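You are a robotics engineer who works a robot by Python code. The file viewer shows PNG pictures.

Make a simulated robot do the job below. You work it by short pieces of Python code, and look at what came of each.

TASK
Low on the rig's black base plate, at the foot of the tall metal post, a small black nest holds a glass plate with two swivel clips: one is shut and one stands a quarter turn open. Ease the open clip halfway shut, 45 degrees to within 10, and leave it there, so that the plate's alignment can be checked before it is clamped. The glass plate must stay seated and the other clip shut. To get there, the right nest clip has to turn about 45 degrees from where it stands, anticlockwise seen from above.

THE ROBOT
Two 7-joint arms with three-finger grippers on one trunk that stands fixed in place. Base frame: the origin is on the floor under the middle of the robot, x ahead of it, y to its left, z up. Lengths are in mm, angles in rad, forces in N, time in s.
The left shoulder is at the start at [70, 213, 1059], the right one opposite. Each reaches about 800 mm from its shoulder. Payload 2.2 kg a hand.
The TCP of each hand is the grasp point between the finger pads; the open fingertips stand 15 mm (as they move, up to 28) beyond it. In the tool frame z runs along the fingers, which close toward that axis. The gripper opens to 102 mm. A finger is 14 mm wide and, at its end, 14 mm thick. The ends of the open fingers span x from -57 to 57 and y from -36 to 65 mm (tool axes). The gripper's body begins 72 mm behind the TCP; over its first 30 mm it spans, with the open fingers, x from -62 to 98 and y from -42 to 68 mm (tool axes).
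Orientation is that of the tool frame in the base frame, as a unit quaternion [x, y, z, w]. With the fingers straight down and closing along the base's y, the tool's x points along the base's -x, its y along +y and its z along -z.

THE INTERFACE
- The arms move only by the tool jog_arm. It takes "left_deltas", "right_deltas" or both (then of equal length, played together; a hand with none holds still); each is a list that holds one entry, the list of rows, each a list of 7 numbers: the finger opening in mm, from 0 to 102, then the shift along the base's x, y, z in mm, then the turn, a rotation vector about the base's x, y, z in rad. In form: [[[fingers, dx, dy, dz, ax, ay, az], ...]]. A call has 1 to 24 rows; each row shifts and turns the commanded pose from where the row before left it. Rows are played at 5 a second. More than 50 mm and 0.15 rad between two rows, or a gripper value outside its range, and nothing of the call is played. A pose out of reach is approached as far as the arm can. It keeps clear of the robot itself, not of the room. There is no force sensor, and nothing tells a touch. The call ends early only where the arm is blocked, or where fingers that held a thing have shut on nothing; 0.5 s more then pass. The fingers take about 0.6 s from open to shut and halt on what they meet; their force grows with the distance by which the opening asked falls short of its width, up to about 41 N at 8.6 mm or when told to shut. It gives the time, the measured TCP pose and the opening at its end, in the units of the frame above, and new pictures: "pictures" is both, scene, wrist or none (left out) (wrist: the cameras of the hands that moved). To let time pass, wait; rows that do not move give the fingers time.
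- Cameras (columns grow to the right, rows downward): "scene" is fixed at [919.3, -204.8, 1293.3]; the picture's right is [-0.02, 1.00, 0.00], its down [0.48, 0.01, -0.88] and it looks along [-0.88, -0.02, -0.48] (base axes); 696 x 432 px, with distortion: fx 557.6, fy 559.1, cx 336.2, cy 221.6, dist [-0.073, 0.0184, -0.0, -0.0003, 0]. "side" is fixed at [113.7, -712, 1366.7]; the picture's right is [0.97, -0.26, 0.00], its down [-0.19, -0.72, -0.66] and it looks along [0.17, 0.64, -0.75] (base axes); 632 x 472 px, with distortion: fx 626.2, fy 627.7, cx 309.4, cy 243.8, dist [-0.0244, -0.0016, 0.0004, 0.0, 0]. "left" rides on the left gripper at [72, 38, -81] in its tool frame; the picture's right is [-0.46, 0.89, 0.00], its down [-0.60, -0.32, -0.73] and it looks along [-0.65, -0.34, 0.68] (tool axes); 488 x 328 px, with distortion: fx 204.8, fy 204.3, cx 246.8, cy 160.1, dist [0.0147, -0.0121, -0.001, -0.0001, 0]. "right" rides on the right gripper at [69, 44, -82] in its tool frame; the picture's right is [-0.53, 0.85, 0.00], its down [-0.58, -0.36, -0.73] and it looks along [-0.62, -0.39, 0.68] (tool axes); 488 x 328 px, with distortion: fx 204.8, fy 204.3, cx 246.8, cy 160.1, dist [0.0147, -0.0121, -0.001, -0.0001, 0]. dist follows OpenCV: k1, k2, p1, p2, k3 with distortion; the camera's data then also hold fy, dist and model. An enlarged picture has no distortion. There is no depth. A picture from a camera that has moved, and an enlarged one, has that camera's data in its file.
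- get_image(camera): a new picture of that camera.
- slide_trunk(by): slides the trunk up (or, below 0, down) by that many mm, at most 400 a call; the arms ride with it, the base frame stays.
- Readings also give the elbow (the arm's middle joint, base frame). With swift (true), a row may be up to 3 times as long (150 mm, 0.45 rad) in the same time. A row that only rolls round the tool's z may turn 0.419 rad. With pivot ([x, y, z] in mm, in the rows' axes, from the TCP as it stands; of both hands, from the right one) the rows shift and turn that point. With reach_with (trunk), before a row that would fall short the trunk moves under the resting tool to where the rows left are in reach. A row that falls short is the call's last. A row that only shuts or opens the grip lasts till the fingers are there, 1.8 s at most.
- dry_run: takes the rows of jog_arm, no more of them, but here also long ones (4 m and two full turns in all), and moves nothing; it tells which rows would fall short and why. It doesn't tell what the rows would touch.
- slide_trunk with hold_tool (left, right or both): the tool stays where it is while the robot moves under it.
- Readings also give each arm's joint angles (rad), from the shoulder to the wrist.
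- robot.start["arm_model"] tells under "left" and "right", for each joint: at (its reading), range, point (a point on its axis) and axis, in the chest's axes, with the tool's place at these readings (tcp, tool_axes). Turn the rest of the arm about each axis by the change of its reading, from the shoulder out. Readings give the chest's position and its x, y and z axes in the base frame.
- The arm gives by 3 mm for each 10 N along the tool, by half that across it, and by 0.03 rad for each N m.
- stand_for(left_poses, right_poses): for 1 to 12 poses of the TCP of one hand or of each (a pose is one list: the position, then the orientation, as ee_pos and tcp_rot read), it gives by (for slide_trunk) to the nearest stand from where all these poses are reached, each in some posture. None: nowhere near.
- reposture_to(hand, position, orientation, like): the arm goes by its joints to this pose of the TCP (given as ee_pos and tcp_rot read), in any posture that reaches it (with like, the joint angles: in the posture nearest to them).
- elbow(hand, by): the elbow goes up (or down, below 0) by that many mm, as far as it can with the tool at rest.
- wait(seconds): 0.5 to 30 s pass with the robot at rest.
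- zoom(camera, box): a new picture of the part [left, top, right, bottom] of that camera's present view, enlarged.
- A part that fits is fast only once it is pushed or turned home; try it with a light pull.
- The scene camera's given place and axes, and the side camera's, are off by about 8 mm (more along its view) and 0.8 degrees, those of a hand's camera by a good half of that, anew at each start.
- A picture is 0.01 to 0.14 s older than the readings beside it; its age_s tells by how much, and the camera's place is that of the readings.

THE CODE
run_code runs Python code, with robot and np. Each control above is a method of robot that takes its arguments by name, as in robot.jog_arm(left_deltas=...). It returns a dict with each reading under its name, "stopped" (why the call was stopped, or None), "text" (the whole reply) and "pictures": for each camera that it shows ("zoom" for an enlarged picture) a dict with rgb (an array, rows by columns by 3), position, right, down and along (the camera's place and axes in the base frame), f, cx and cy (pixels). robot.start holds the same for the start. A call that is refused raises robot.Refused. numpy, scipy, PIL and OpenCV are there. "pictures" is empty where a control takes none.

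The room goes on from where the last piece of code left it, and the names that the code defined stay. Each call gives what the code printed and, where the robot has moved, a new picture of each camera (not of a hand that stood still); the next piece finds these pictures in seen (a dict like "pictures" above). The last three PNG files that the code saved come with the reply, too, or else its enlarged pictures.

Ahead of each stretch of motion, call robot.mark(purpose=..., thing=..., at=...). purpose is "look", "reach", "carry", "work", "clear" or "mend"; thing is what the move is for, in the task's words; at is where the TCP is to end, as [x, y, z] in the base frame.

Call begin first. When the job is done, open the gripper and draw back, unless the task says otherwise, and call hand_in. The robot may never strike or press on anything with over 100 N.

Request:
begin()

```text
The code runs in /workdir/runs/start0.
time_s: 0.0
left_ee_pos: [412.2, -29.4, 977.3]
left_tcp_rot: [0.0, 1.0, 0.0, 0.0]
left_width: 100.0
left_joint angles: [1.662, 0.145, -1.239, 1.628, -1.456, 1.908, -1.623]
left_elbow: [372.6, 230.8, 1092.3]
right_ee_pos: [269.4, -360.3, 962.9]
right_tcp_rot: [0.0, 1.0, 0.0, 0.0]
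right_width: 99.9
right_joint angles: [0.49, 2.203, -0.326, 2.36, 2.136, -1.353, 0.466]
right_elbow: [12.2, -462.1, 1222.0]
trunk travel left (down, up): [-596.0, 344.0]
chest position: [0.6, 0.4, 1058.3]
chest axes: [[1.0, 0.0, 0.0], [0.0, 1.0, 0.0], [0.0, 0.0, 1.0]]
at 0 s; pictures: scene, right, left, side
```

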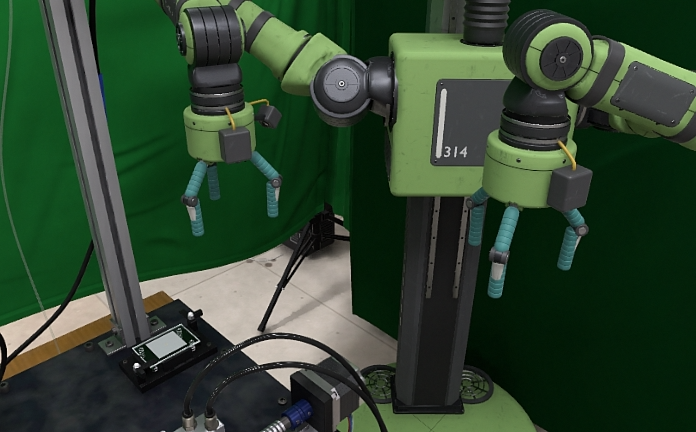

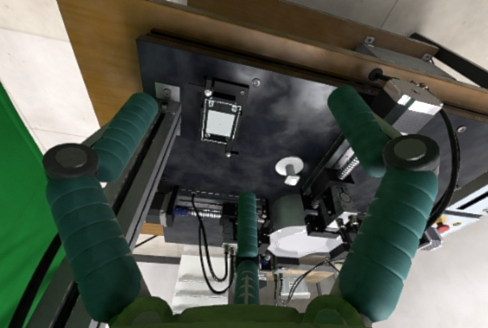

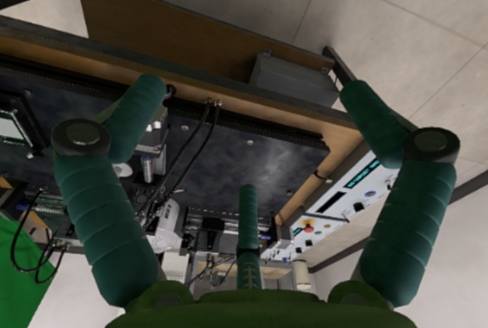

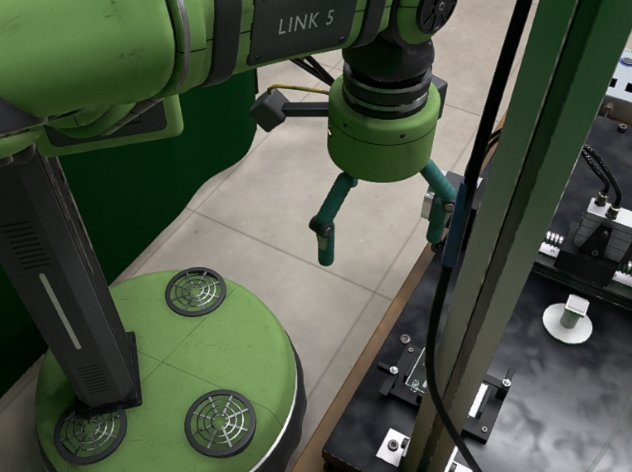

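```python
from PIL import Image
import cv2
print(robot.start.keys())
for k,p in robot.start['pictures'].items():
    print(k,{a:b for a,b in p.items() if a!='rgb'})
print(robot.start['arm_model'])
z1=robot.zoom(camera='scene',box=[110,295,230,400]); 
z2=robot.zoom(camera='side',box=[370,330,530,450])
z3=robot.zoom(camera='right',box=[180,70,270,165])
for n,z in (('z1',z1),('z2',z2),('z3',z3)):
    p=z['pictures']['zoom']; print(p['rgb'].shape,{a:b for a,b in p.items() if a!='rgb'})
    Image.fromarray(p['rgb']).save(n+'.png')
```

```text
dict_keys(['stopped', 'text', 'time_s', 'left_ee_pos', 'left_tcp_rot', 'left_width', 'left_joint angles', 'left_elbow', 'right_ee_pos', 'right_tcp_rot', 'right_width', 'right_joint angles', 'right_elbow', 'trunk travel left (down, up)', 'chest position', 'chest axes', 'pictures', 'arm_model'])
scene {'position': array([ 919.3, -204.8, 1293.3]), 'right': array([-0.0178,  0.9998,  0.    ]), 'down': array([ 0.4824,  0.0086, -0.8759]), 'along': array([-0.8758, -0.0156, -0.4825]), 'f': 557.6, 'cx': 336.2, 'cy': 221.6, 'fy': 559.1, 'dist': array([-0.073 ,  0.0184, -0.    , -0.0003,  0.    ]), 'model': 'radial', 'age_s': 0.107}
right {'position': array([ 200.5, -315.5, 1043.6]), 'right': array([0.5342, 0.8453, 0.    ]), 'down': array([ 0.5766, -0.3644,  0.7312]), 'along': array([ 0.6181, -0.3907, -0.682 ]), 'f': 204.8, 'cx': 246.8, 'cy': 160.1, 'fy': 204.3, 'dist': array([ 0.0147, -0.0121, -0.001 , -0.0001,  0.    ]), 'model': 'radial', 'age_s': 0.038}
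left {'position': array([ 340.4,    8.2, 1058.6]), 'right': array([0.4639, 0.8859, 0.001 ]), 'down': array([ 0.604 , -0.3172,  0.7312]), 'along': array([ 0.648 , -0.3386, -0.6822]), 'f': 204.8, 'cx': 246.8, 'cy': 160.1, 'fy': 204.3, 'dist': array([ 0.0147, -0.0121, -0.001 , -0.0001,  0.    ]), 'model': 'radial', 'age_s': 0.024}
side {'position': array([ 113.7, -712. , 1366.7]), 'right': array([ 0.9655, -0.2603,  0.    ]), 'down': array([-0.1949, -0.7229, -0.6629]), 'along': array([ 0.1725,  0.64  , -0.7487]), 'f': 626.2, 'cx': 309.4, 'cy': 243.8, 'fy': 627.7, 'dist': array([-0.0244, -0.0016,  0.0004,  0.    ,  0.    ]), 'model': 'radial', 'age_s': 0.102}
{'left': {'at': [1.66173, 0.14486, -1.23988, 1.62926, -1.45473, 1.9073, -1.62246], 'range': [[-1.15192, 2.96706], [-0.40143, 2.56563], [-2.56563, 2.56563], [0.03491, 2.51327], [-2.86234, 2.86234], [-2.00713, 2.00713], [-3.00197, 3.00197]], 'point': [[70.0, 146.2, 0.0], [70.0, 213.3, 0.0], [159.2, 226.3, 8.1], [370.3, 229.9, 36.8], [403.1, 148.5, 69.3], [412.3, -29.9, 131.8], [412.3, -29.9, 76.8]], 'axis': [[0.0, -1.0, 0.0], [-0.0909, 0.0, 0.9959], [-0.9854, -0.1444, -0.0899], [0.1327, -0.3215, -0.9376], [-0.0488, 0.9427, -0.3301], [0.9987, 0.0517, 0.0001], [-0.0001, -0.0002, 1.0]], 'slides': [False, False, False, False, False, False, False], 'tcp': [412.3, -29.9, -81.7], 'tool_axes': [[-1.0, 0.0, -0.0001], [0.0, 1.0, 0.0002], [0.0001, 0.0002, -1.0]]}, 'right': {'at': [0.49114, 2.2033, -0.3262, 2.36021, 2.13558, -1.3535, 0.46618], 'range': [[-1.15192, 2.96706], [-0.40143, 2.56563], [-2.56563, 2.56563], [0.03491, 2.51327], [-2.86234, 2.86234], [-2.00713, 2.00713], [-3.00197, 3.00197]], 'point': [[70.0, -146.2, 0.0], [70.0, -213.3, 0.0], [44.8, -286.3, 47.2], [13.4, -462.0, 163.5], [105.0, -443.0, 159.3], [270.1, -359.9, 118.4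], [270.1, -359.9, 63.4]], 'axis': [[0.0, -1.0, 0.0], [-0.8818, 0.0, -0.4717], [-0.2788, -0.8065, 0.5213], [-0.0777, 0.56, 0.8248], [0.8721, 0.4391, -0.216], [0.4497, -0.8932, -0.0001], [-0.0003, -0.0001, -1.0]], 'slides': [False, False, False, False, False, False, False], 'tcp': [270.0, -359.9, -95.1], 'tool_axes': [[-1.0, -0.0002, 0.0003], [-0.0002, 1.0, -0.0001], [-0.0003, -0.0001, -1.0]]}}
(434, 696, 3) {'position': array([ 919.3, -204.8, 1293.3]), 'right': array([-0.0178,  0.9998,  0.    ]), 'down': array([ 0.4824,  0.0086, -0.8759]), 'along': array([-0.8758, -0.0156, -0.4825]), 'f': 2246.8, 'cx': 1026.7, 'cy': -296.2, 'age_s': 0.107}
(472, 632, 3) {'position': array([ 113.7, -712. , 1366.7]), 'right': array([ 0.9655, -0.2603,  0.    ]), 'down': array([-0.1949, -0.7229, -0.6629]), 'along': array([ 0.1725,  0.64  , -0.7487]), 'f': 2449.9, 'cx': -236.5, 'cy': -336.8, 'age_s': 0.102}
(327, 488, 3) {'position': array([ 200.5, -315.5, 1043.6]), 'right': array([0.5342, 0.8453, 0.    ]), 'down': array([ 0.5766, -0.3644,  0.7312]), 'along': array([ 0.6181, -0.3907, -0.682 ]), 'f': 706.6, 'cx': 319.0, 'cy': 310.4, 'age_s': 0.038}
at 0 s; pictures: z1.png, z2.png, z3.png
```

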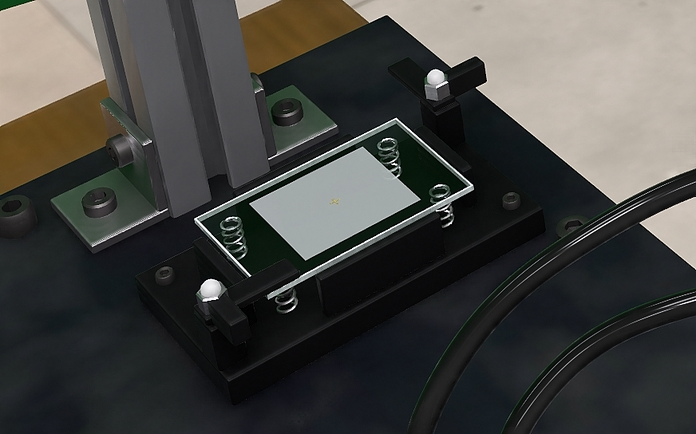

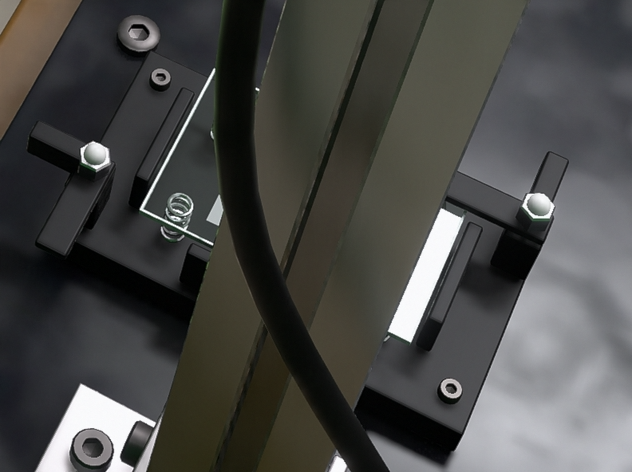

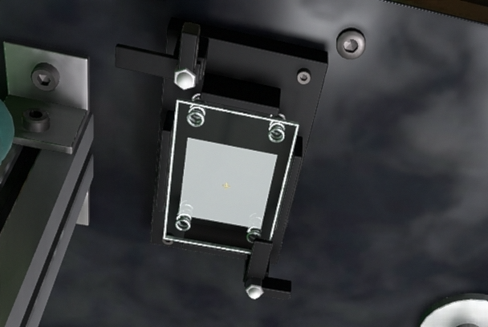

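```python
def zoom(cam,box,name=None):
    p=robot.zoom(camera=cam,box=box)['pictures']['zoom']
    if name: Image.fromarray(p['rgb']).save(name+'.png')
    return p
def bright(p,name,g=0.55,s=1.5):
    im=(255*(p['rgb']/255.)**g).astype(np.uint8)
    im=cv2.resize(im,None,fx=s,fy=s,interpolation=cv2.INTER_CUBIC)
    Image.fromarray(im).save(name+'.png')
Z1=z1['pictures']['zoom'];Z2=z2['pictures']['zoom'];Z3=z3['pictures']['zoom']
A=zoom('scene',[165,298,225,340]);bright(A,'a',s=1)
B=zoom('side',[368,345,428,405]);bright(B,'b',s=1)
C=zoom('right',[185,72,235,110]);bright(C,'c',s=1)
for p in (A,B,C): print(p['rgb'].shape,p['f'],p['cx'],p['cy'])
```

```text
(434, 696, 3) 5662.5 1792.4 -777.1
(472, 632, 3) 4920.1 -381.3 -794.0
(327, 488, 3) 1768.1 560.6 759.8
at 0 s; pictures: a.png, b.png, c.png
```

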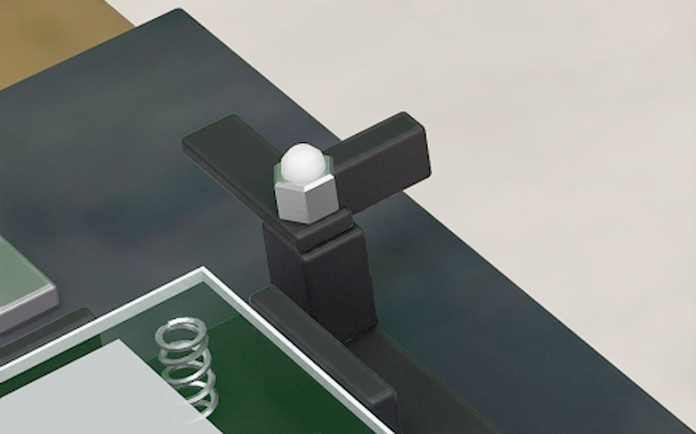

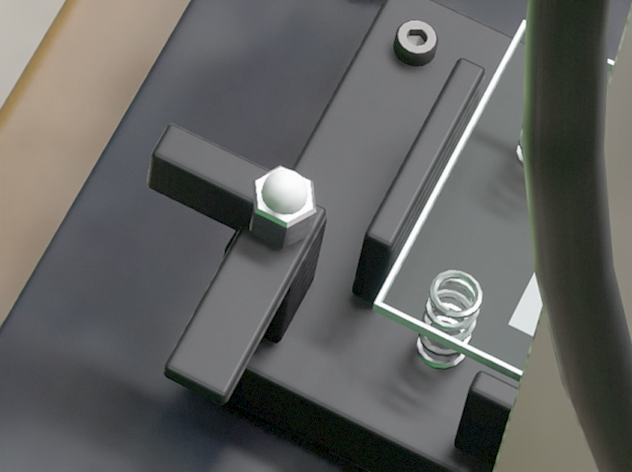

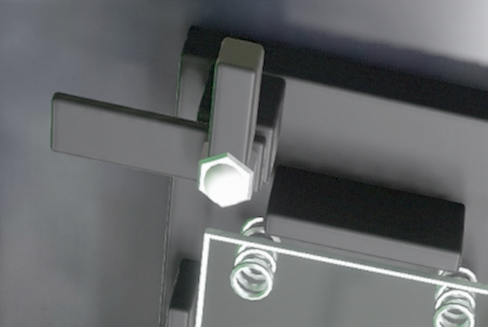

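```python
def ray(p,u,v):
    if 'dist' in p and p.get('dist') is not None:
        K=np.array([[p['f'],0,p['cx']],[0,p.get('fy',p['f']),p['cy']],[0,0,1]])
        x,y=cv2.undistortPoints(np.array([[[u,v]]],float),K,np.array(p['dist'],float))[0,0]
    else:
        x=(u-p['cx'])/p['f'];y=(v-p['cy'])/p['f']
    d=p['right']*x+p['down']*y+p['along']
    return np.array(p['position'],float),d/np.linalg.norm(d)
def tri(*obs):
    M=np.zeros((3,3));b=np.zeros(3);rs=[ray(*o) for o in obs]
    for o,d in rs:
        P=np.eye(3)-np.outer(d,d);M+=P;b+=P@o
    X=np.linalg.solve(M,b)
    return X.round(1),[round(float(np.linalg.norm(np.cross(X-o,d))),1) for o,d in rs]
def onz(p,u,v,z):
    o,d=ray(p,u,v);return (o+d*(z-o[2])/d[2]).round(1)
def proj(p,X):
    r=np.array(X)-p['position'];z=r@p['along'];return np.array([p['cx']+p['f']*(r@p['right'])/z,p['cy']+p['f']*(r@p['down'])/z])
pts={'ball':[(A,303,163),(B,285,190),(C,226,182)],
'armtipL':[(A,182,139),(B,226,397),(C,52,150)],
'armtipR':[(A,235,114),(B,165,367),(C,55,94)],
'tabtip1':[(A,403,111),(B,153,155),(C,218,60)],
'tabtip2':[(A,424,126),(B,171,125),(C,259,68)],
'glasscorner':[(A,203,267),(B,376,303),(C,206,232)],
'ball2':[(Z1,211,289),(Z2,538,206),(Z3,254,292)]}
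for k,o in pts.items():
    print(k,tri(*o),tri(o[0],o[1]),tri(o[0],o[2]),tri(o[1],o[2]))
```

```text
ball (array([ 287. , -423.5,  799.4]), [6.4, 8.0, 5.8]) (array([ 287.5, -420. ,  796. ]), [6.2, 6.2]) (array([ 289. , -428.6,  794.4]), [3.3, 3.3]) (array([ 281. , -423. ,  813.9]), [1.4, 1.4])
armtipL (array([ 271.7, -445.8,  791.6]), [6.6, 8.0, 6.0]) (array([ 272.1, -442.2,  787.8]), [6.2, 6.2]) (array([ 273.3, -451.3,  786.4]), [3.6, 3.6]) (array([ 266.3, -444.7,  805.7]), [1.7, 1.7])
armtipR (array([ 265.6, -439.6,  791.3]), [6.5, 8.0, 5.7]) (array([ 266. , -436.2,  787.7]), [6.3, 6.3]) (array([ 267. , -445. ,  785.9]), [3.3, 3.3]) (array([ 260.5, -438.5,  805.3]), [1.8, 1.8])
tabtip1 (array([ 272.6, -413.2,  797.4]), [6.3, 8.0, 5.8]) (array([ 272.9, -409.6,  794.1]), [6.2, 6.2]) (array([ 274.3, -418.2,  792.1]), [3.2, 3.2]) (array([ 267. , -413. ,  812.3]), [1.6, 1.6])
tabtip2 (array([ 276.5, -409.3,  797.4]), [6.1, 7.9, 5.5]) (array([ 276.6, -405.8,  794.3]), [6.1, 6.1]) (array([ 278.3, -414. ,  792.5]), [3.0, 3.0]) (array([ 270.9, -409.2,  812. ]), [1.7, 1.7])
glasscorner (array([ 296.1, -436.7,  788.3]), [6.5, 8.1, 6.1]) (array([ 296.7, -433.1,  784.6]), [6.3, 6.3]) (array([ 298. , -442.1,  783.2]), [3.6, 3.6]) (array([ 289.6, -435.9,  803.2]), [1.3, 1.3])
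ball2 (array([ 392.4, -467.7,  798.9]), [6.7, 8.3, 6.8]) (array([ 394. , -463.8,  795.2]), [6.2, 6.2]) (array([ 395.4, -473.3,  795.1]), [4.1, 4.1]) (array([ 382.4, -466.3,  813.3]), [0.1, 0.1])
at 0 s; pictures: none, as the robot has not moved
```

```python
D=zoom('scene',[150,90,310,250]);bright(D,'a',g=0.7,s=1.5)
E=zoom('side',[240,70,490,280]);bright(E,'b',g=0.7,s=1.5)
F=zoom('right',[90,50,290,230]);bright(F,'c',g=0.6,s=2)
for uv in [(172,218),(210,205),(233,187),(270,172),(92,251),(52,200),(338,128),(282,66)]:
    print(uv,onz(Z1,*uv,760))
print('base plate bolt',tri((Z1,572,224),(Z2,138,33),(Z3,351,43)))
print('nest screw',tri((Z1,511,198),(Z2,161,77),(Z3,304,77)))
print('bracket screw',tri((Z1,287,106),(Z2,92,447),(Z3,45,78)))
```

```text
(172, 218) [ 326.9 -512.4  760. ]
(210, 205) [ 320.1 -501.5  760. ]
(233, 187) [ 310.6 -496.5  760. ]
(270, 172) [ 302.4 -485.9  760. ]
(92, 251) [ 343.8 -533.9  760. ]
(52, 200) [ 318.5 -557.8  760. ]
(338, 128) [ 277.8 -468.6  760. ]
(282, 66) [ 242.  -500.3  760. ]
base plate bolt (array([ 323.4, -371.8,  763.9]), [5.8, 8.6, 6.1])
nest screw (array([ 321.1, -392.8,  773.9]), [6.1, 8.6, 6.6])
bracket screw (array([ 266.3, -486.9,  769. ]), [6.8, 8.0, 5.8])
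at 0 s; pictures: a.png, b.png, c.png
```

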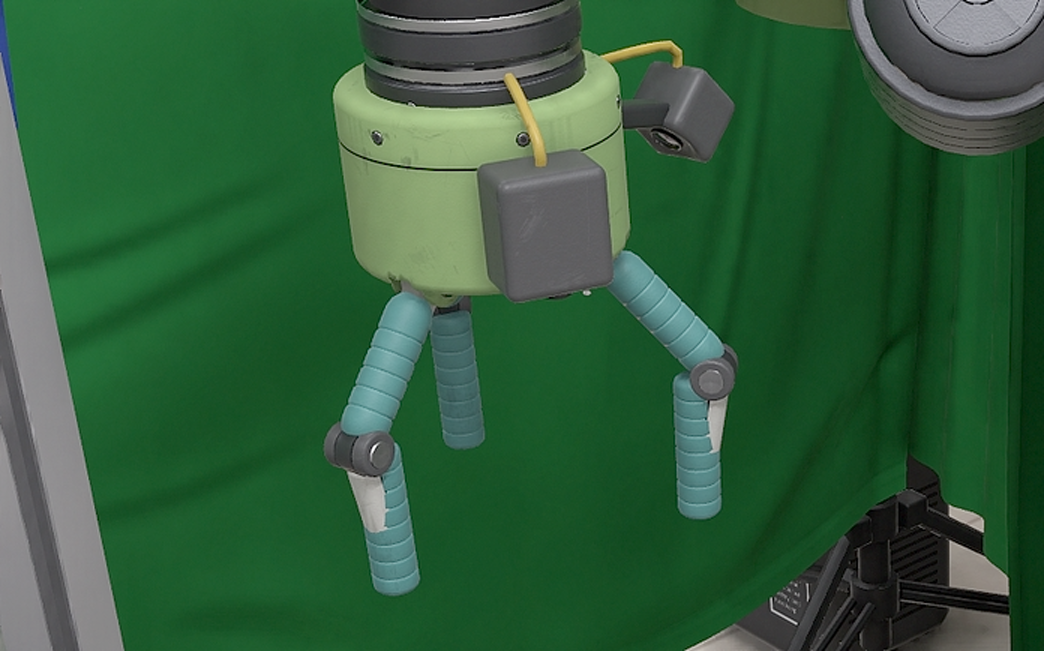

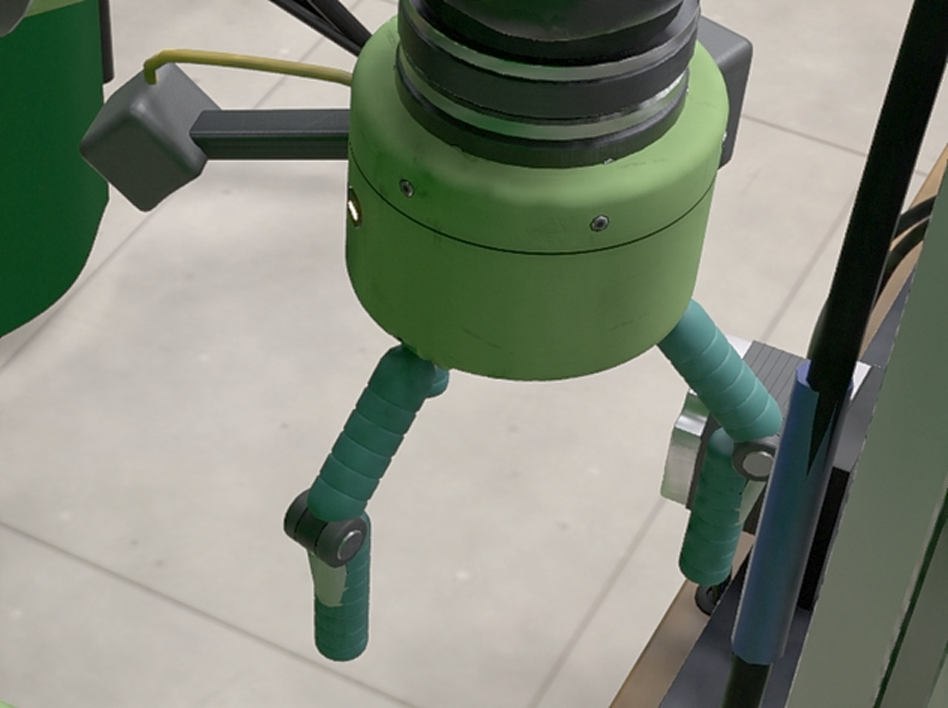

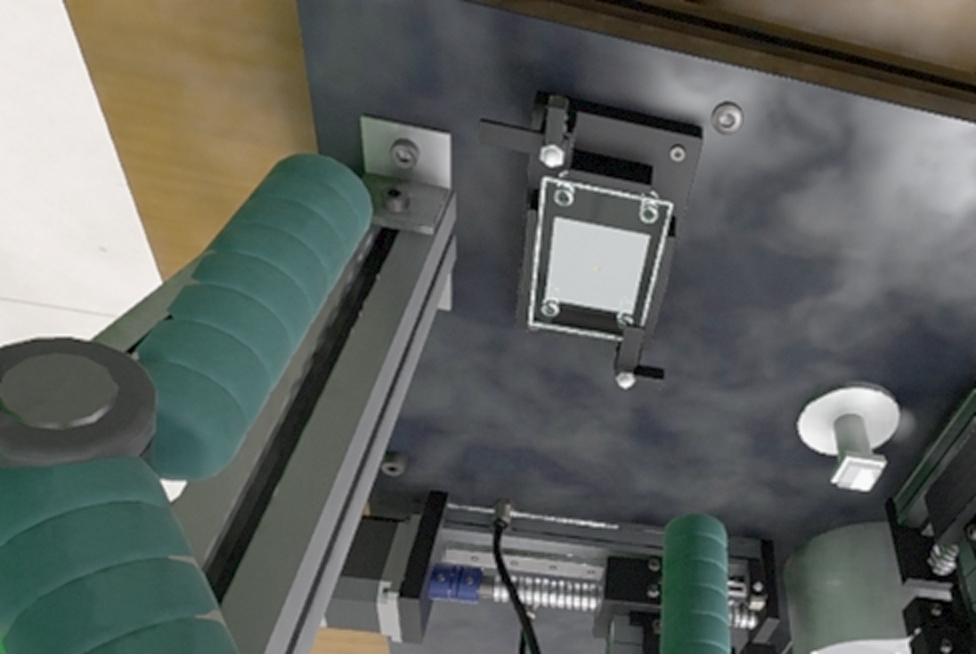

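```python
from scipy.spatial.transform import Rotation as Rot
from scipy.optimize import least_squares
S=robot.start
def tool2base(pos,q,pt): return np.array(pos)+Rot.from_quat(q).apply(pt)
def tips(pos,q,w,zt=15):
    r=w/2+7
    return [tool2base(pos,q,[r*np.cos(a),r*np.sin(a),zt]) for a in np.radians([90,210,330])]
def overlay(p,circles,name,s=1.5,g=0.7,lines=()):
    im=(255*(p['rgb']/255.)**g).astype(np.uint8)
    im=cv2.resize(im,None,fx=s,fy=s,interpolation=cv2.INTER_CUBIC)
    for c,r in circles:
        P=np.array([(proj(p,np.array(c)+[r*np.cos(t),r*np.sin(t),0])+.5)*s-.5 for t in np.linspace(0,2*np.pi,40)])
        cv2.polylines(im,[(P*16).astype(np.int32)],True,(255,0,0),1,cv2.LINE_AA,4)
    for L in lines:
        P=np.array([(proj(p,x)+.5)*s-.5 for x in L])
        cv2.polylines(im,[(P*16).astype(np.int32)],False,(255,255,0),1,cv2.LINE_AA,4)
    Image.fromarray(im).save(name+'.png')
T=tips(S['right_ee_pos'],S['right_tcp_rot'],100)
print(T,S['right_tcp_rot'])
G=zoom('right',[60,40,430,290])
for p,n,s in ((D,'a',1.5),(E,'b',1.5),(G,'c',2)): overlay(p,[(t,7) for t in T]+[(t+[0,0,30],7) for t in T],n,s)
sc=S['pictures']['scene'];sd=S['pictures']['side']
print('cable sleeve',tri((sc,100,76),(sd,467,184)))
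```

```text
[array([ 269.4, -303.3,  947.9]), array([ 318.76344802, -388.8       ,  947.9       ]), array([ 220.03655198, -388.8       ,  947.9       ])] [0.0, 1.0, 0.0, 0.0]
cable sleeve (array([ 264. , -495.8, 1130.9]), [4.3, 4.3])
at 0 s; pictures: a.png, b.png, c.png
```

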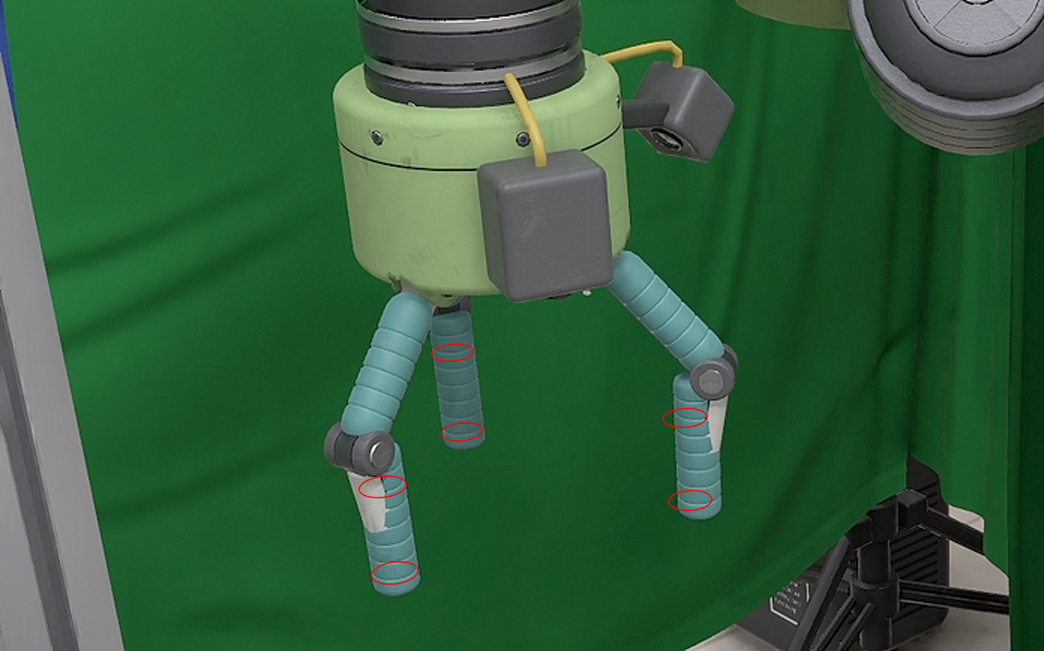

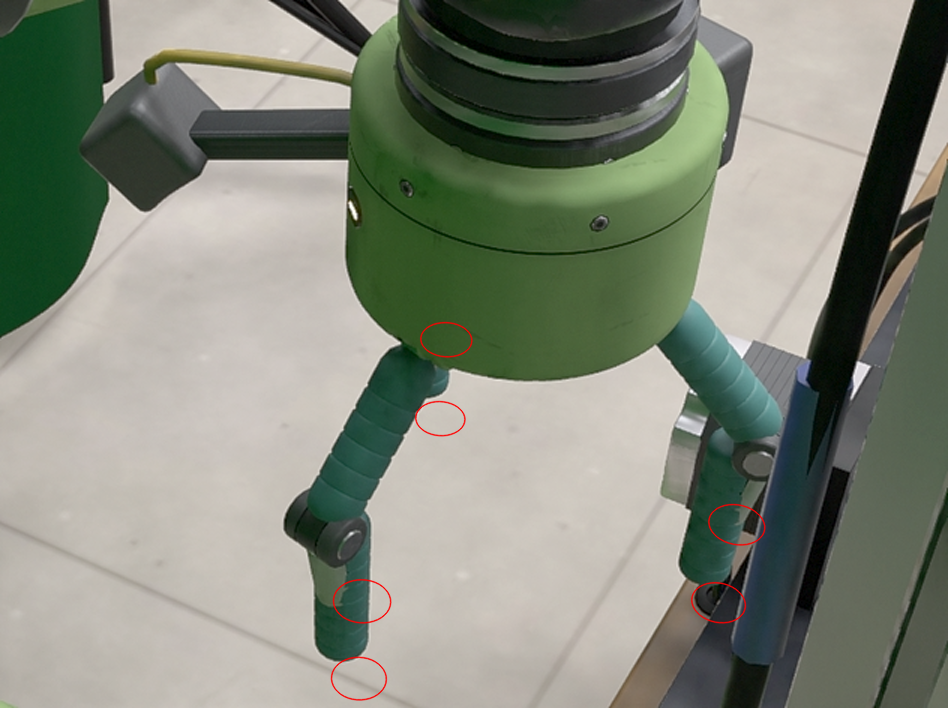

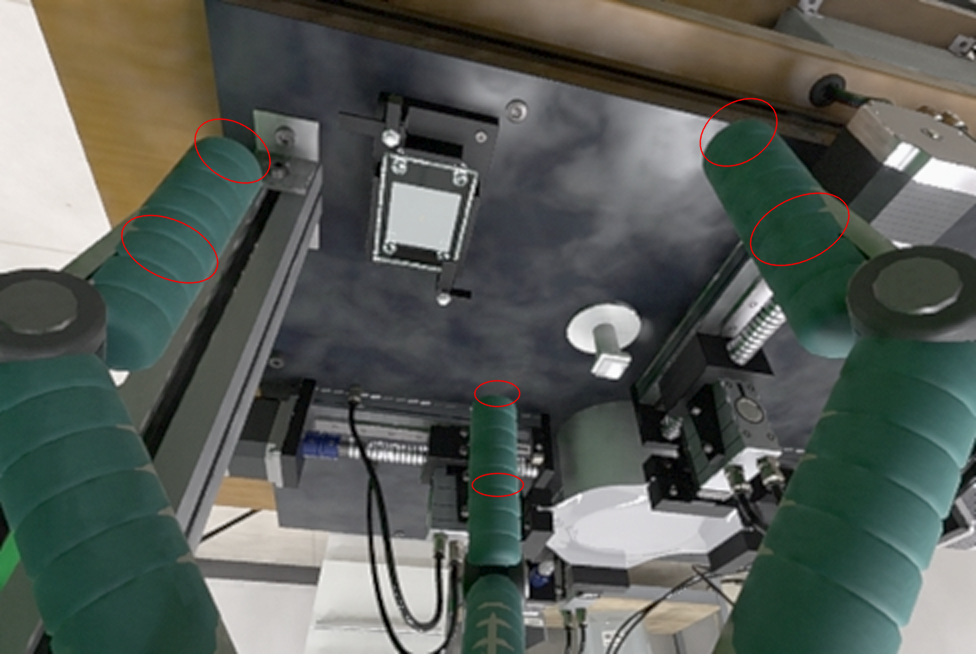

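```python
def us(u,v,s): return ((u+.5)/s-.5,(v+.5)/s-.5)
def corr(p,x):
    # x: 3 shift (camera axes), 3 rotation (camera axes)
    R=np.array([p['right'],p['down'],p['along']]).T
    R2=R@Rot.from_rotvec(x[3:]).as_matrix()
    q=dict(p);q['position']=p['position']+R@x[:3];q['right'],q['down'],q['along']=R2.T
    return q
for p in (A,Z1,D): p['cam']=0
for p in (B,Z2,E): p['cam']=1
for p in (C,Z3,F,G): p['cam']=2
pts['bolt']=[(Z1,572,224),(Z2,138,33),(Z3,351,43)]
pts['nscrew']=[(Z1,511,198),(Z2,161,77),(Z3,304,77)]
pts['bscrew']=[(Z1,287,106),(Z2,92,447),(Z3,45,78)]
pts['nscrew2']=[(Z1,164,272),(Z2,451,389)]
pts['cross']=[(Z1,334,202),(Z3,226,186)]
T=tips(S['right_ee_pos'],S['right_tcp_rot'],100,13.5)
known=[(T[0],D,*us(699,510,1.5)),(T[1],D,*us(397,586,1.5)),(T[2],D,*us(464,440,1.5)),
(T[0],E,*us(424,381,1.5)),(T[1],E,*us(705,565,1.5)),(T[2],E,*us(341,640,1.5)),
(T[0],G,*us(738,152,2)),(T[1],G,*us(494,405,2)),(T[2],G,*us(226,167,2))]
def BA(pts,known):
    names=list(pts)
    x0=np.concatenate([np.zeros(18)]+[tri(*pts[n])[0] for n in names])
    def err(p,x,X,u,v):
        q=corr(p,x[6*p['cam']:6*p['cam']+6]);z=(X-q['position'])@q['along']
        return (proj(q,X)-[u,v])*z/p['f']
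    def res(x):
        r=[]
        for c,(a,b) in enumerate([(5,.008),(5,.008),(2.7,.0045)]):
            r+=list(x[6*c:6*c+3]/a/np.array([1,1,1.4]))+list(x[6*c+3:6*c+6]/b)
        for i,n in enumerate(names):
            for p,u,v in pts[n]: r+=list(err(p,x,x[18+3*i:21+3*i],u,v)/0.4)
        for X,p,u,v in known: r+=list(err(p,x,X,u,v)/0.8)
        return np.array(r)
    s=least_squares(res,x0);cov=np.linalg.inv(s.jac.T@s.jac);sd=np.sqrt(np.diag(cov))
    print('cost',s.cost,len(s.fun),np.abs(s.fun).max());print(s.x[:18].reshape(3,6).round(4))
    out={}
    for i,n in enumerate(names):
        out[n]=s.x[18+3*i:21+3*i];print(n,out[n].round(1),sd[18+3*i:21+3*i].round(1))
    return s.x[:18].reshape(3,6),out
cx_,P=BA(pts,known)
ang=lambda v:np.degrees(np.arctan2(v[1],v[0]))%360
for a,b in (('armtipL','armtipR'),('tabtip1','tabtip2')):
    v=(P[a]+P[b])/2-P['ball'];print(ang(v),np.hypot(*v[:2]))
Z1c=corr(Z1,cx_[0]);Ac=corr(A,cx_[0]);Bc=corr(B,cx_[1])
zg=P['glasscorner'][2]
gl=[onz(Z1c,*uv,zg) for uv in [(397,119),(474,186),(271,294),(194,217)]];print(gl,ang(gl[3]-gl[0]),ang(gl[2]-gl[1]))
for uv in [(172,218),(210,205),(233,187),(270,172)]: print(uv,onz(Z1c,*uv,P['bolt'][2]-3))
scc=corr(sc,cx_[0]);sdc=corr(sd,cx_[1])
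print('cable sleeve',tri((scc,100,76),(sdc,467,184)),tri((scc,105,115),(sdc,449,265)))
H=zoom('scene',[0,0,240,400]);bright(H,'a',0.7,1.5)
```

```text
cost 9.233790914323446 104 1.63962719965143
[[-4.38500e+00 -3.69650e+00  1.14774e+01  5.00000e-04  5.00000e-04
   6.20000e-03]
 [ 6.02400e-01  4.80890e+00 -7.54900e-01 -7.40000e-03  6.60000e-03
  -3.10000e-03]
 [ 3.97700e-01 -2.10440e+00  3.54400e-01  3.80000e-03  1.70000e-03
  -3.00000e-03]]
ball [ 285.5 -427.4  799.3] [0.7 0.7 1. ]
armtipL [ 270.2 -449.7  791.5] [0.7 0.8 1.1]
armtipR [ 264.1 -443.5  791.1] [0.7 0.7 1.1]
tabtip1 [ 271.1 -417.1  797.3] [0.7 0.7 1. ]
tabtip2 [ 275.  -413.2  797.3] [0.7 0.7 1. ]
glasscorner [ 294.4 -440.7  788.3] [0.7 0.7 1.1]
ball2 [ 390.1 -471.5  799.3] [1.  0.9 1.1]
bolt [ 321.4 -376.1  764.5] [0.8 0.7 1.2]
nscrew [ 319.2 -396.9  774.3] [0.8 0.7 1.2]
bscrew [ 264.6 -490.8  769.1] [0.8 0.9 1.3]
nscrew2 [ 356.8 -502.3  774.9] [1.  1.  1.3]
cross [ 338.1 -449.9  788.7] [0.8 0.8 1.2]
226.22047703117138 26.51978925418938
135.37061015165037 17.490441811461586
[array([ 295. , -440.1,  788.3]), array([ 329.5, -405.2,  788.3]), array([ 380.7, -457.6,  788.3]), array([ 345.5, -494. ,  788.3])] 313.1347047603362 314.33637199998674
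(172, 218) [ 316.  -516.6  761.5]
(210, 205) [ 309.3 -505.6  761.5]
(233, 187) [ 299.9 -500.6  761.5]
(270, 172) [ 291.9 -490.   761.5]
cable sleeve (array([ 262.1, -499.2, 1130.3]), [0.9, 0.9]) (array([ 254.4, -509.2, 1078.6]), [4.0, 4.0])
at 0 s; pictures: a.png
```

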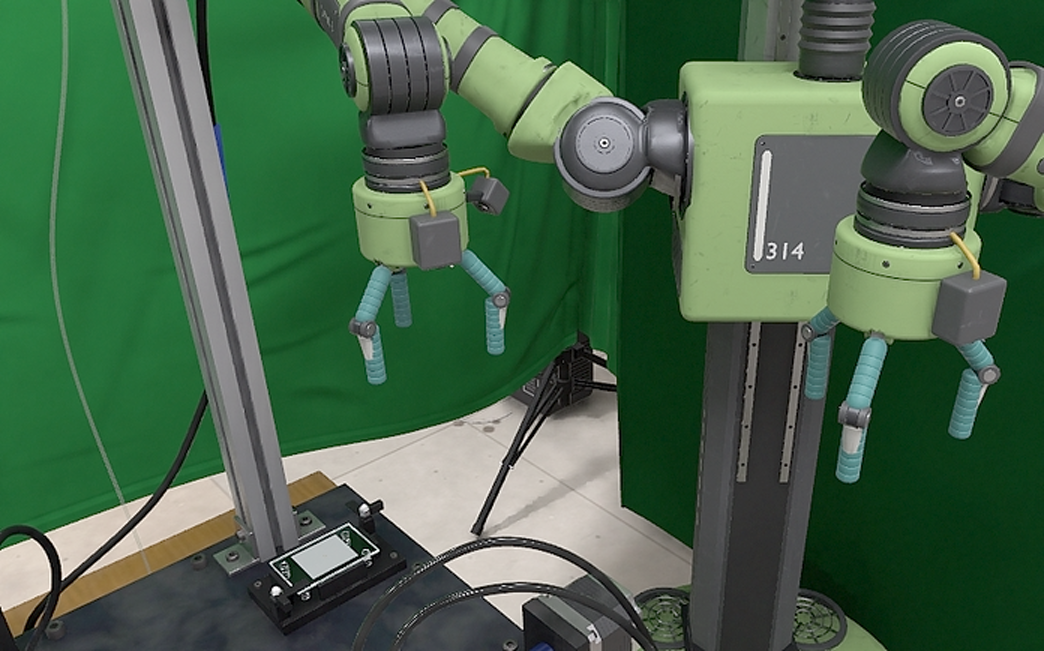

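```python
U=lambda d:np.array([np.cos(np.radians(d)),np.sin(np.radians(d)),0.])
piv=np.array([285.5,-427.4,0])
hover=piv+13*U(135)+(2.75+7+4+8)*U(45)+[0,0,848]
def prof(n):
    t=np.linspace(0,1,n+1);return np.diff(3*t**2-2*t**3)
def rows_to(d,rv,n,w): return [[w,*map(float,np.array(d)*k),*map(float,np.array(rv)*k)] for k in prof(n)]
r1=rows_to(hover-np.array(S['right_ee_pos']),[0,0,np.radians(15)],8,0)
print(hover)
r=robot.dry_run(right_deltas=[r1+[[0,0,0,-38,0,0,0],[0,-19,-7,0,0,0,0.785],[0,0,15,80,0,0,0]]]);print(r['text'])
```

```text
[ 291.68718434 -402.82803935  848.        ]
every row is in reach
at 0 s; pictures: scene, side
```

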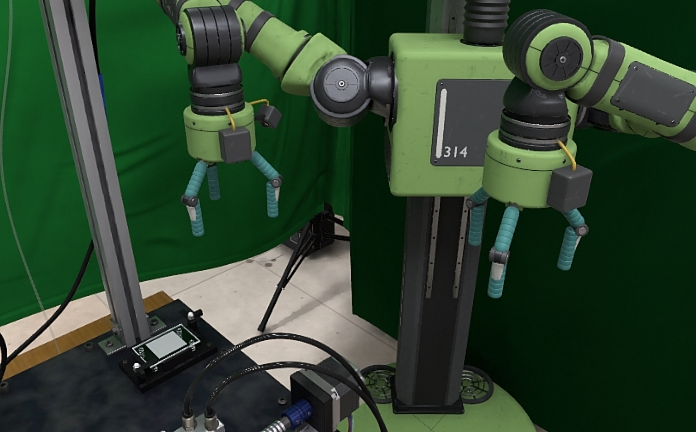

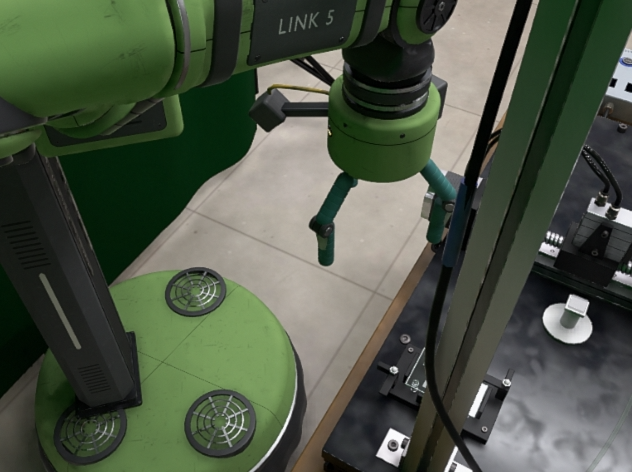

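```python
robot.mark(purpose='reach',thing='open (right) nest clip',at=[float(v) for v in hover])
R1=robot.jog_arm(right_deltas=[r1]);print(R1['text'])
A1=zoom('scene',[160,270,240,345]);B1=zoom('side',[360,305,450,405]);C1=zoom('right',[120,20,340,200])
A1['cam'],B1['cam'],C1['cam']=0,1,2
T=tips(R1['right_ee_pos'],R1['right_tcp_rot'],R1['right_width'],25)
for p,n,s in ((A1,'a',1.5),(B1,'b',1.5),(C1,'c',2)): overlay(corr(p,cx_[p['cam']]),[(t,7) for t in T]+[(P['ball'],3)],n,s)
```

```text
time_s: 2.1
left_ee_pos: [412.3, -29.3, 977.2]
left_tcp_rot: [0.0, 1.0, 0.0, 0.0]
left_width: 100.0
left_joint angles: [1.662, 0.145, -1.239, 1.63, -1.456, 1.908, -1.623]
left_elbow: [372.6, 230.8, 1092.3]
right_ee_pos: [291.7, -401.8, 849.7]
right_tcp_rot: [-0.132, 0.991, -0.001, 0.0]
right_width: 0.0
right_joint angles: [0.375, 2.002, -0.621, 2.295, 1.747, -1.155, 0.211]
right_elbow: [50.0, -494.0, 1170.0]
right joints allow a turn about the tool's z of: [3.142, -3.142]
trunk travel left (down, up): [-596.0, 344.0]
chest position: [0.7, 0.4, 1058.3]
chest axes: [[1.0, 0.0, -0.0001], [0.0, 1.0, 0.0], [0.0001, 0.0, 1.0]]
at 2 s; pictures: scene, right, side, a.png, b.png, c.png
```

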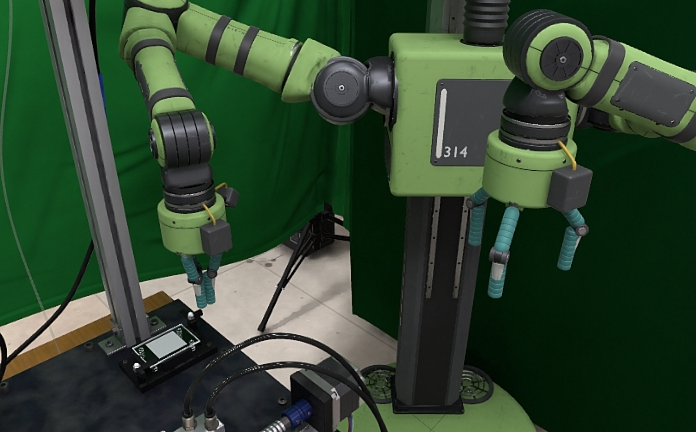

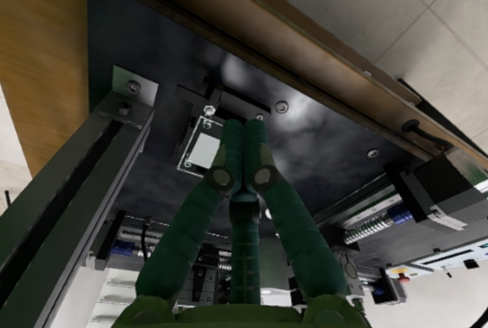

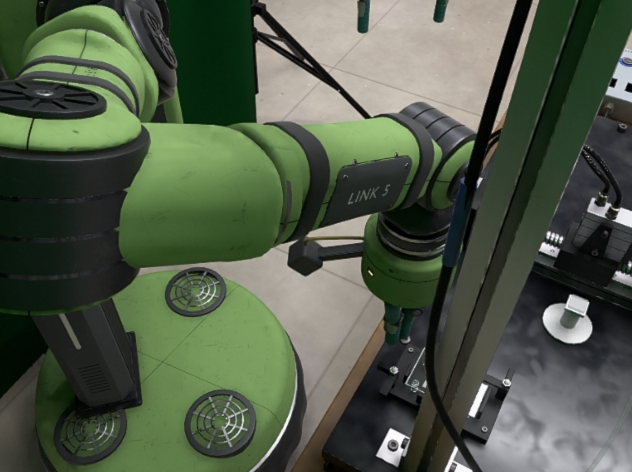

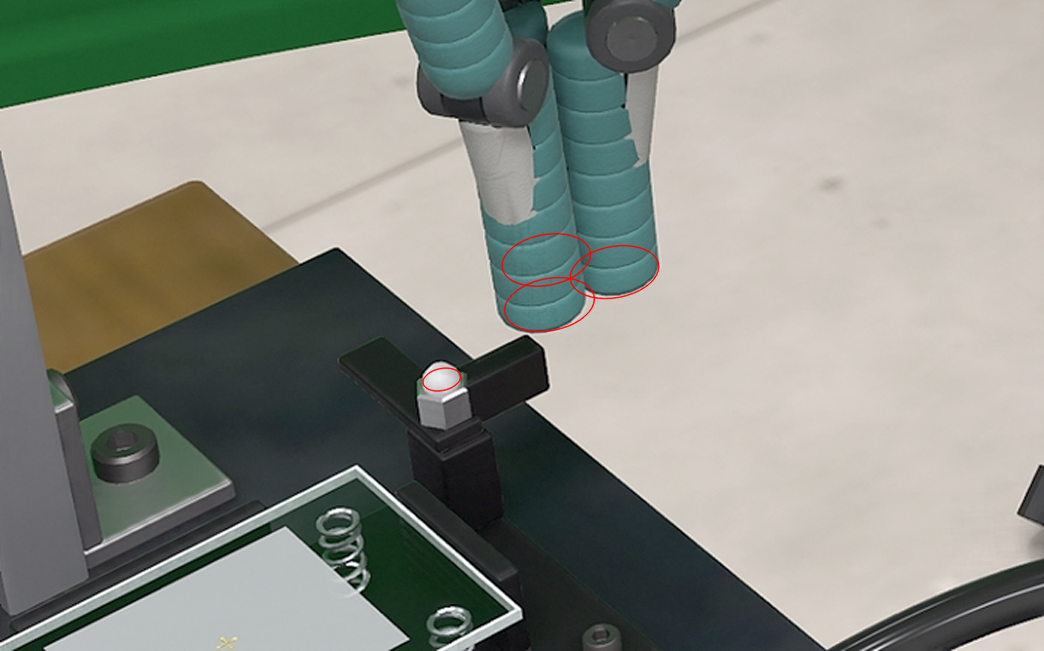

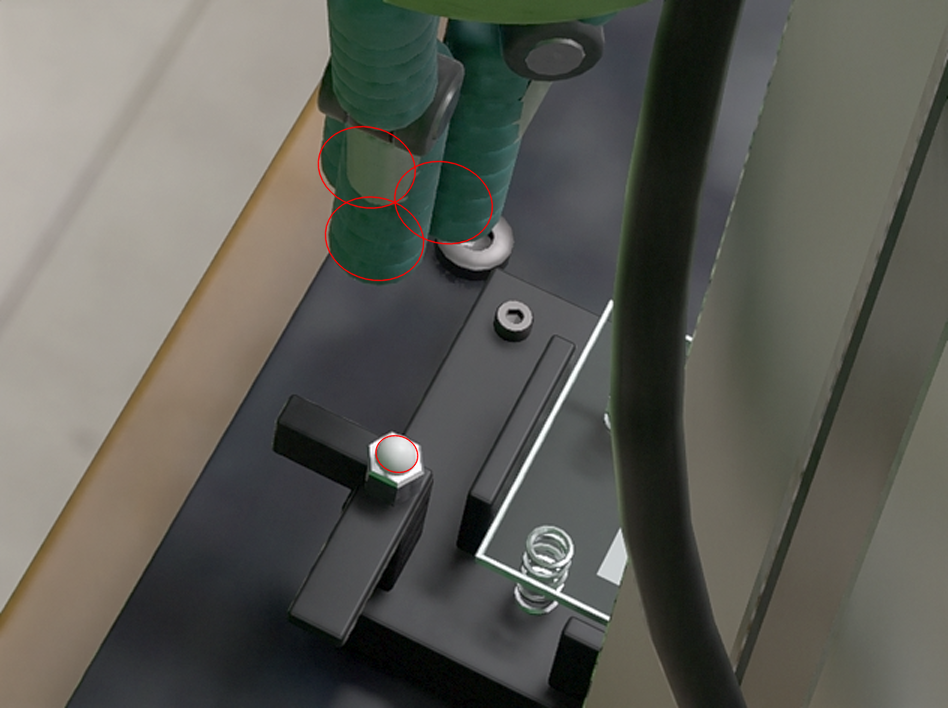

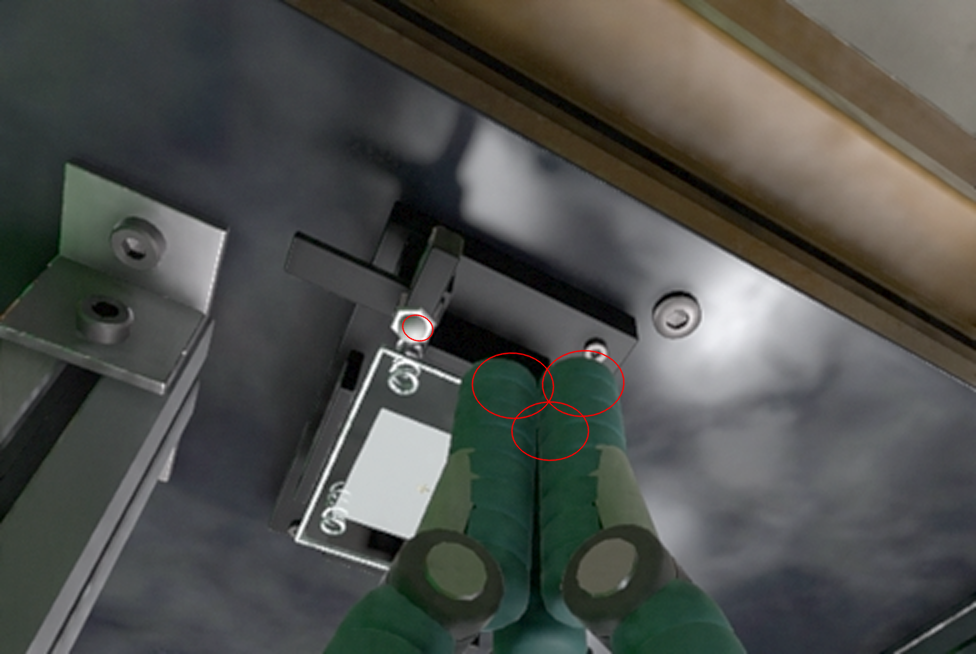

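```python
cmd=hover+[0,0,-37]
robot.mark(purpose='reach',thing='open (right) nest clip',at=[float(v) for v in cmd])
R2=robot.jog_arm(right_deltas=[rows_to([0,0,-37],[0,0,0],5,0)]);print(R2['text'])
def look(R,cbox=[150,50,320,190]):
    A1=zoom('scene',[165,285,235,345]);B1=zoom('side',[360,330,435,405]);C1=zoom('right',cbox)
    A1['cam'],B1['cam'],C1['cam']=0,1,2
    T=tips(R['right_ee_pos'],R['right_tcp_rot'],1.5,25)
    out=[corr(p,cx_[p['cam']]) for p in (A1,B1,C1)]
    for p,n,s in zip(out,'abc',(1.5,1.5,2)): overlay(p,[(T[2],7),(P['ball'],3)],n,s,g=0.6)
    return out
L2=look(R2)
```

```text
time_s: 3.6
left_ee_pos: [412.2, -29.4, 977.3]
left_tcp_rot: [0.0, 1.0, 0.0, 0.0]
left_width: 100.0
left_joint angles: [1.662, 0.145, -1.239, 1.63, -1.456, 1.908, -1.623]
left_elbow: [372.6, 230.8, 1092.3]
right_ee_pos: [291.8, -402.6, 811.6]
right_tcp_rot: [-0.132, 0.991, -0.001, 0.0]
right_width: 0.0
right_joint angles: [0.314, 1.937, -0.677, 2.286, 1.625, -1.091, 0.26]
right_elbow: [62.9, -499.7, 1155.0]
right joints allow a turn about the tool's z of: [3.142, -3.142]
trunk travel left (down, up): [-596.0, 344.0]
chest position: [0.6, 0.4, 1058.3]
chest axes: [[1.0, 0.0, 0.0], [0.0, 1.0, 0.0], [0.0, 0.0, 1.0]]
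at 4 s; pictures: scene, right, side, a.png, b.png, c.png
```

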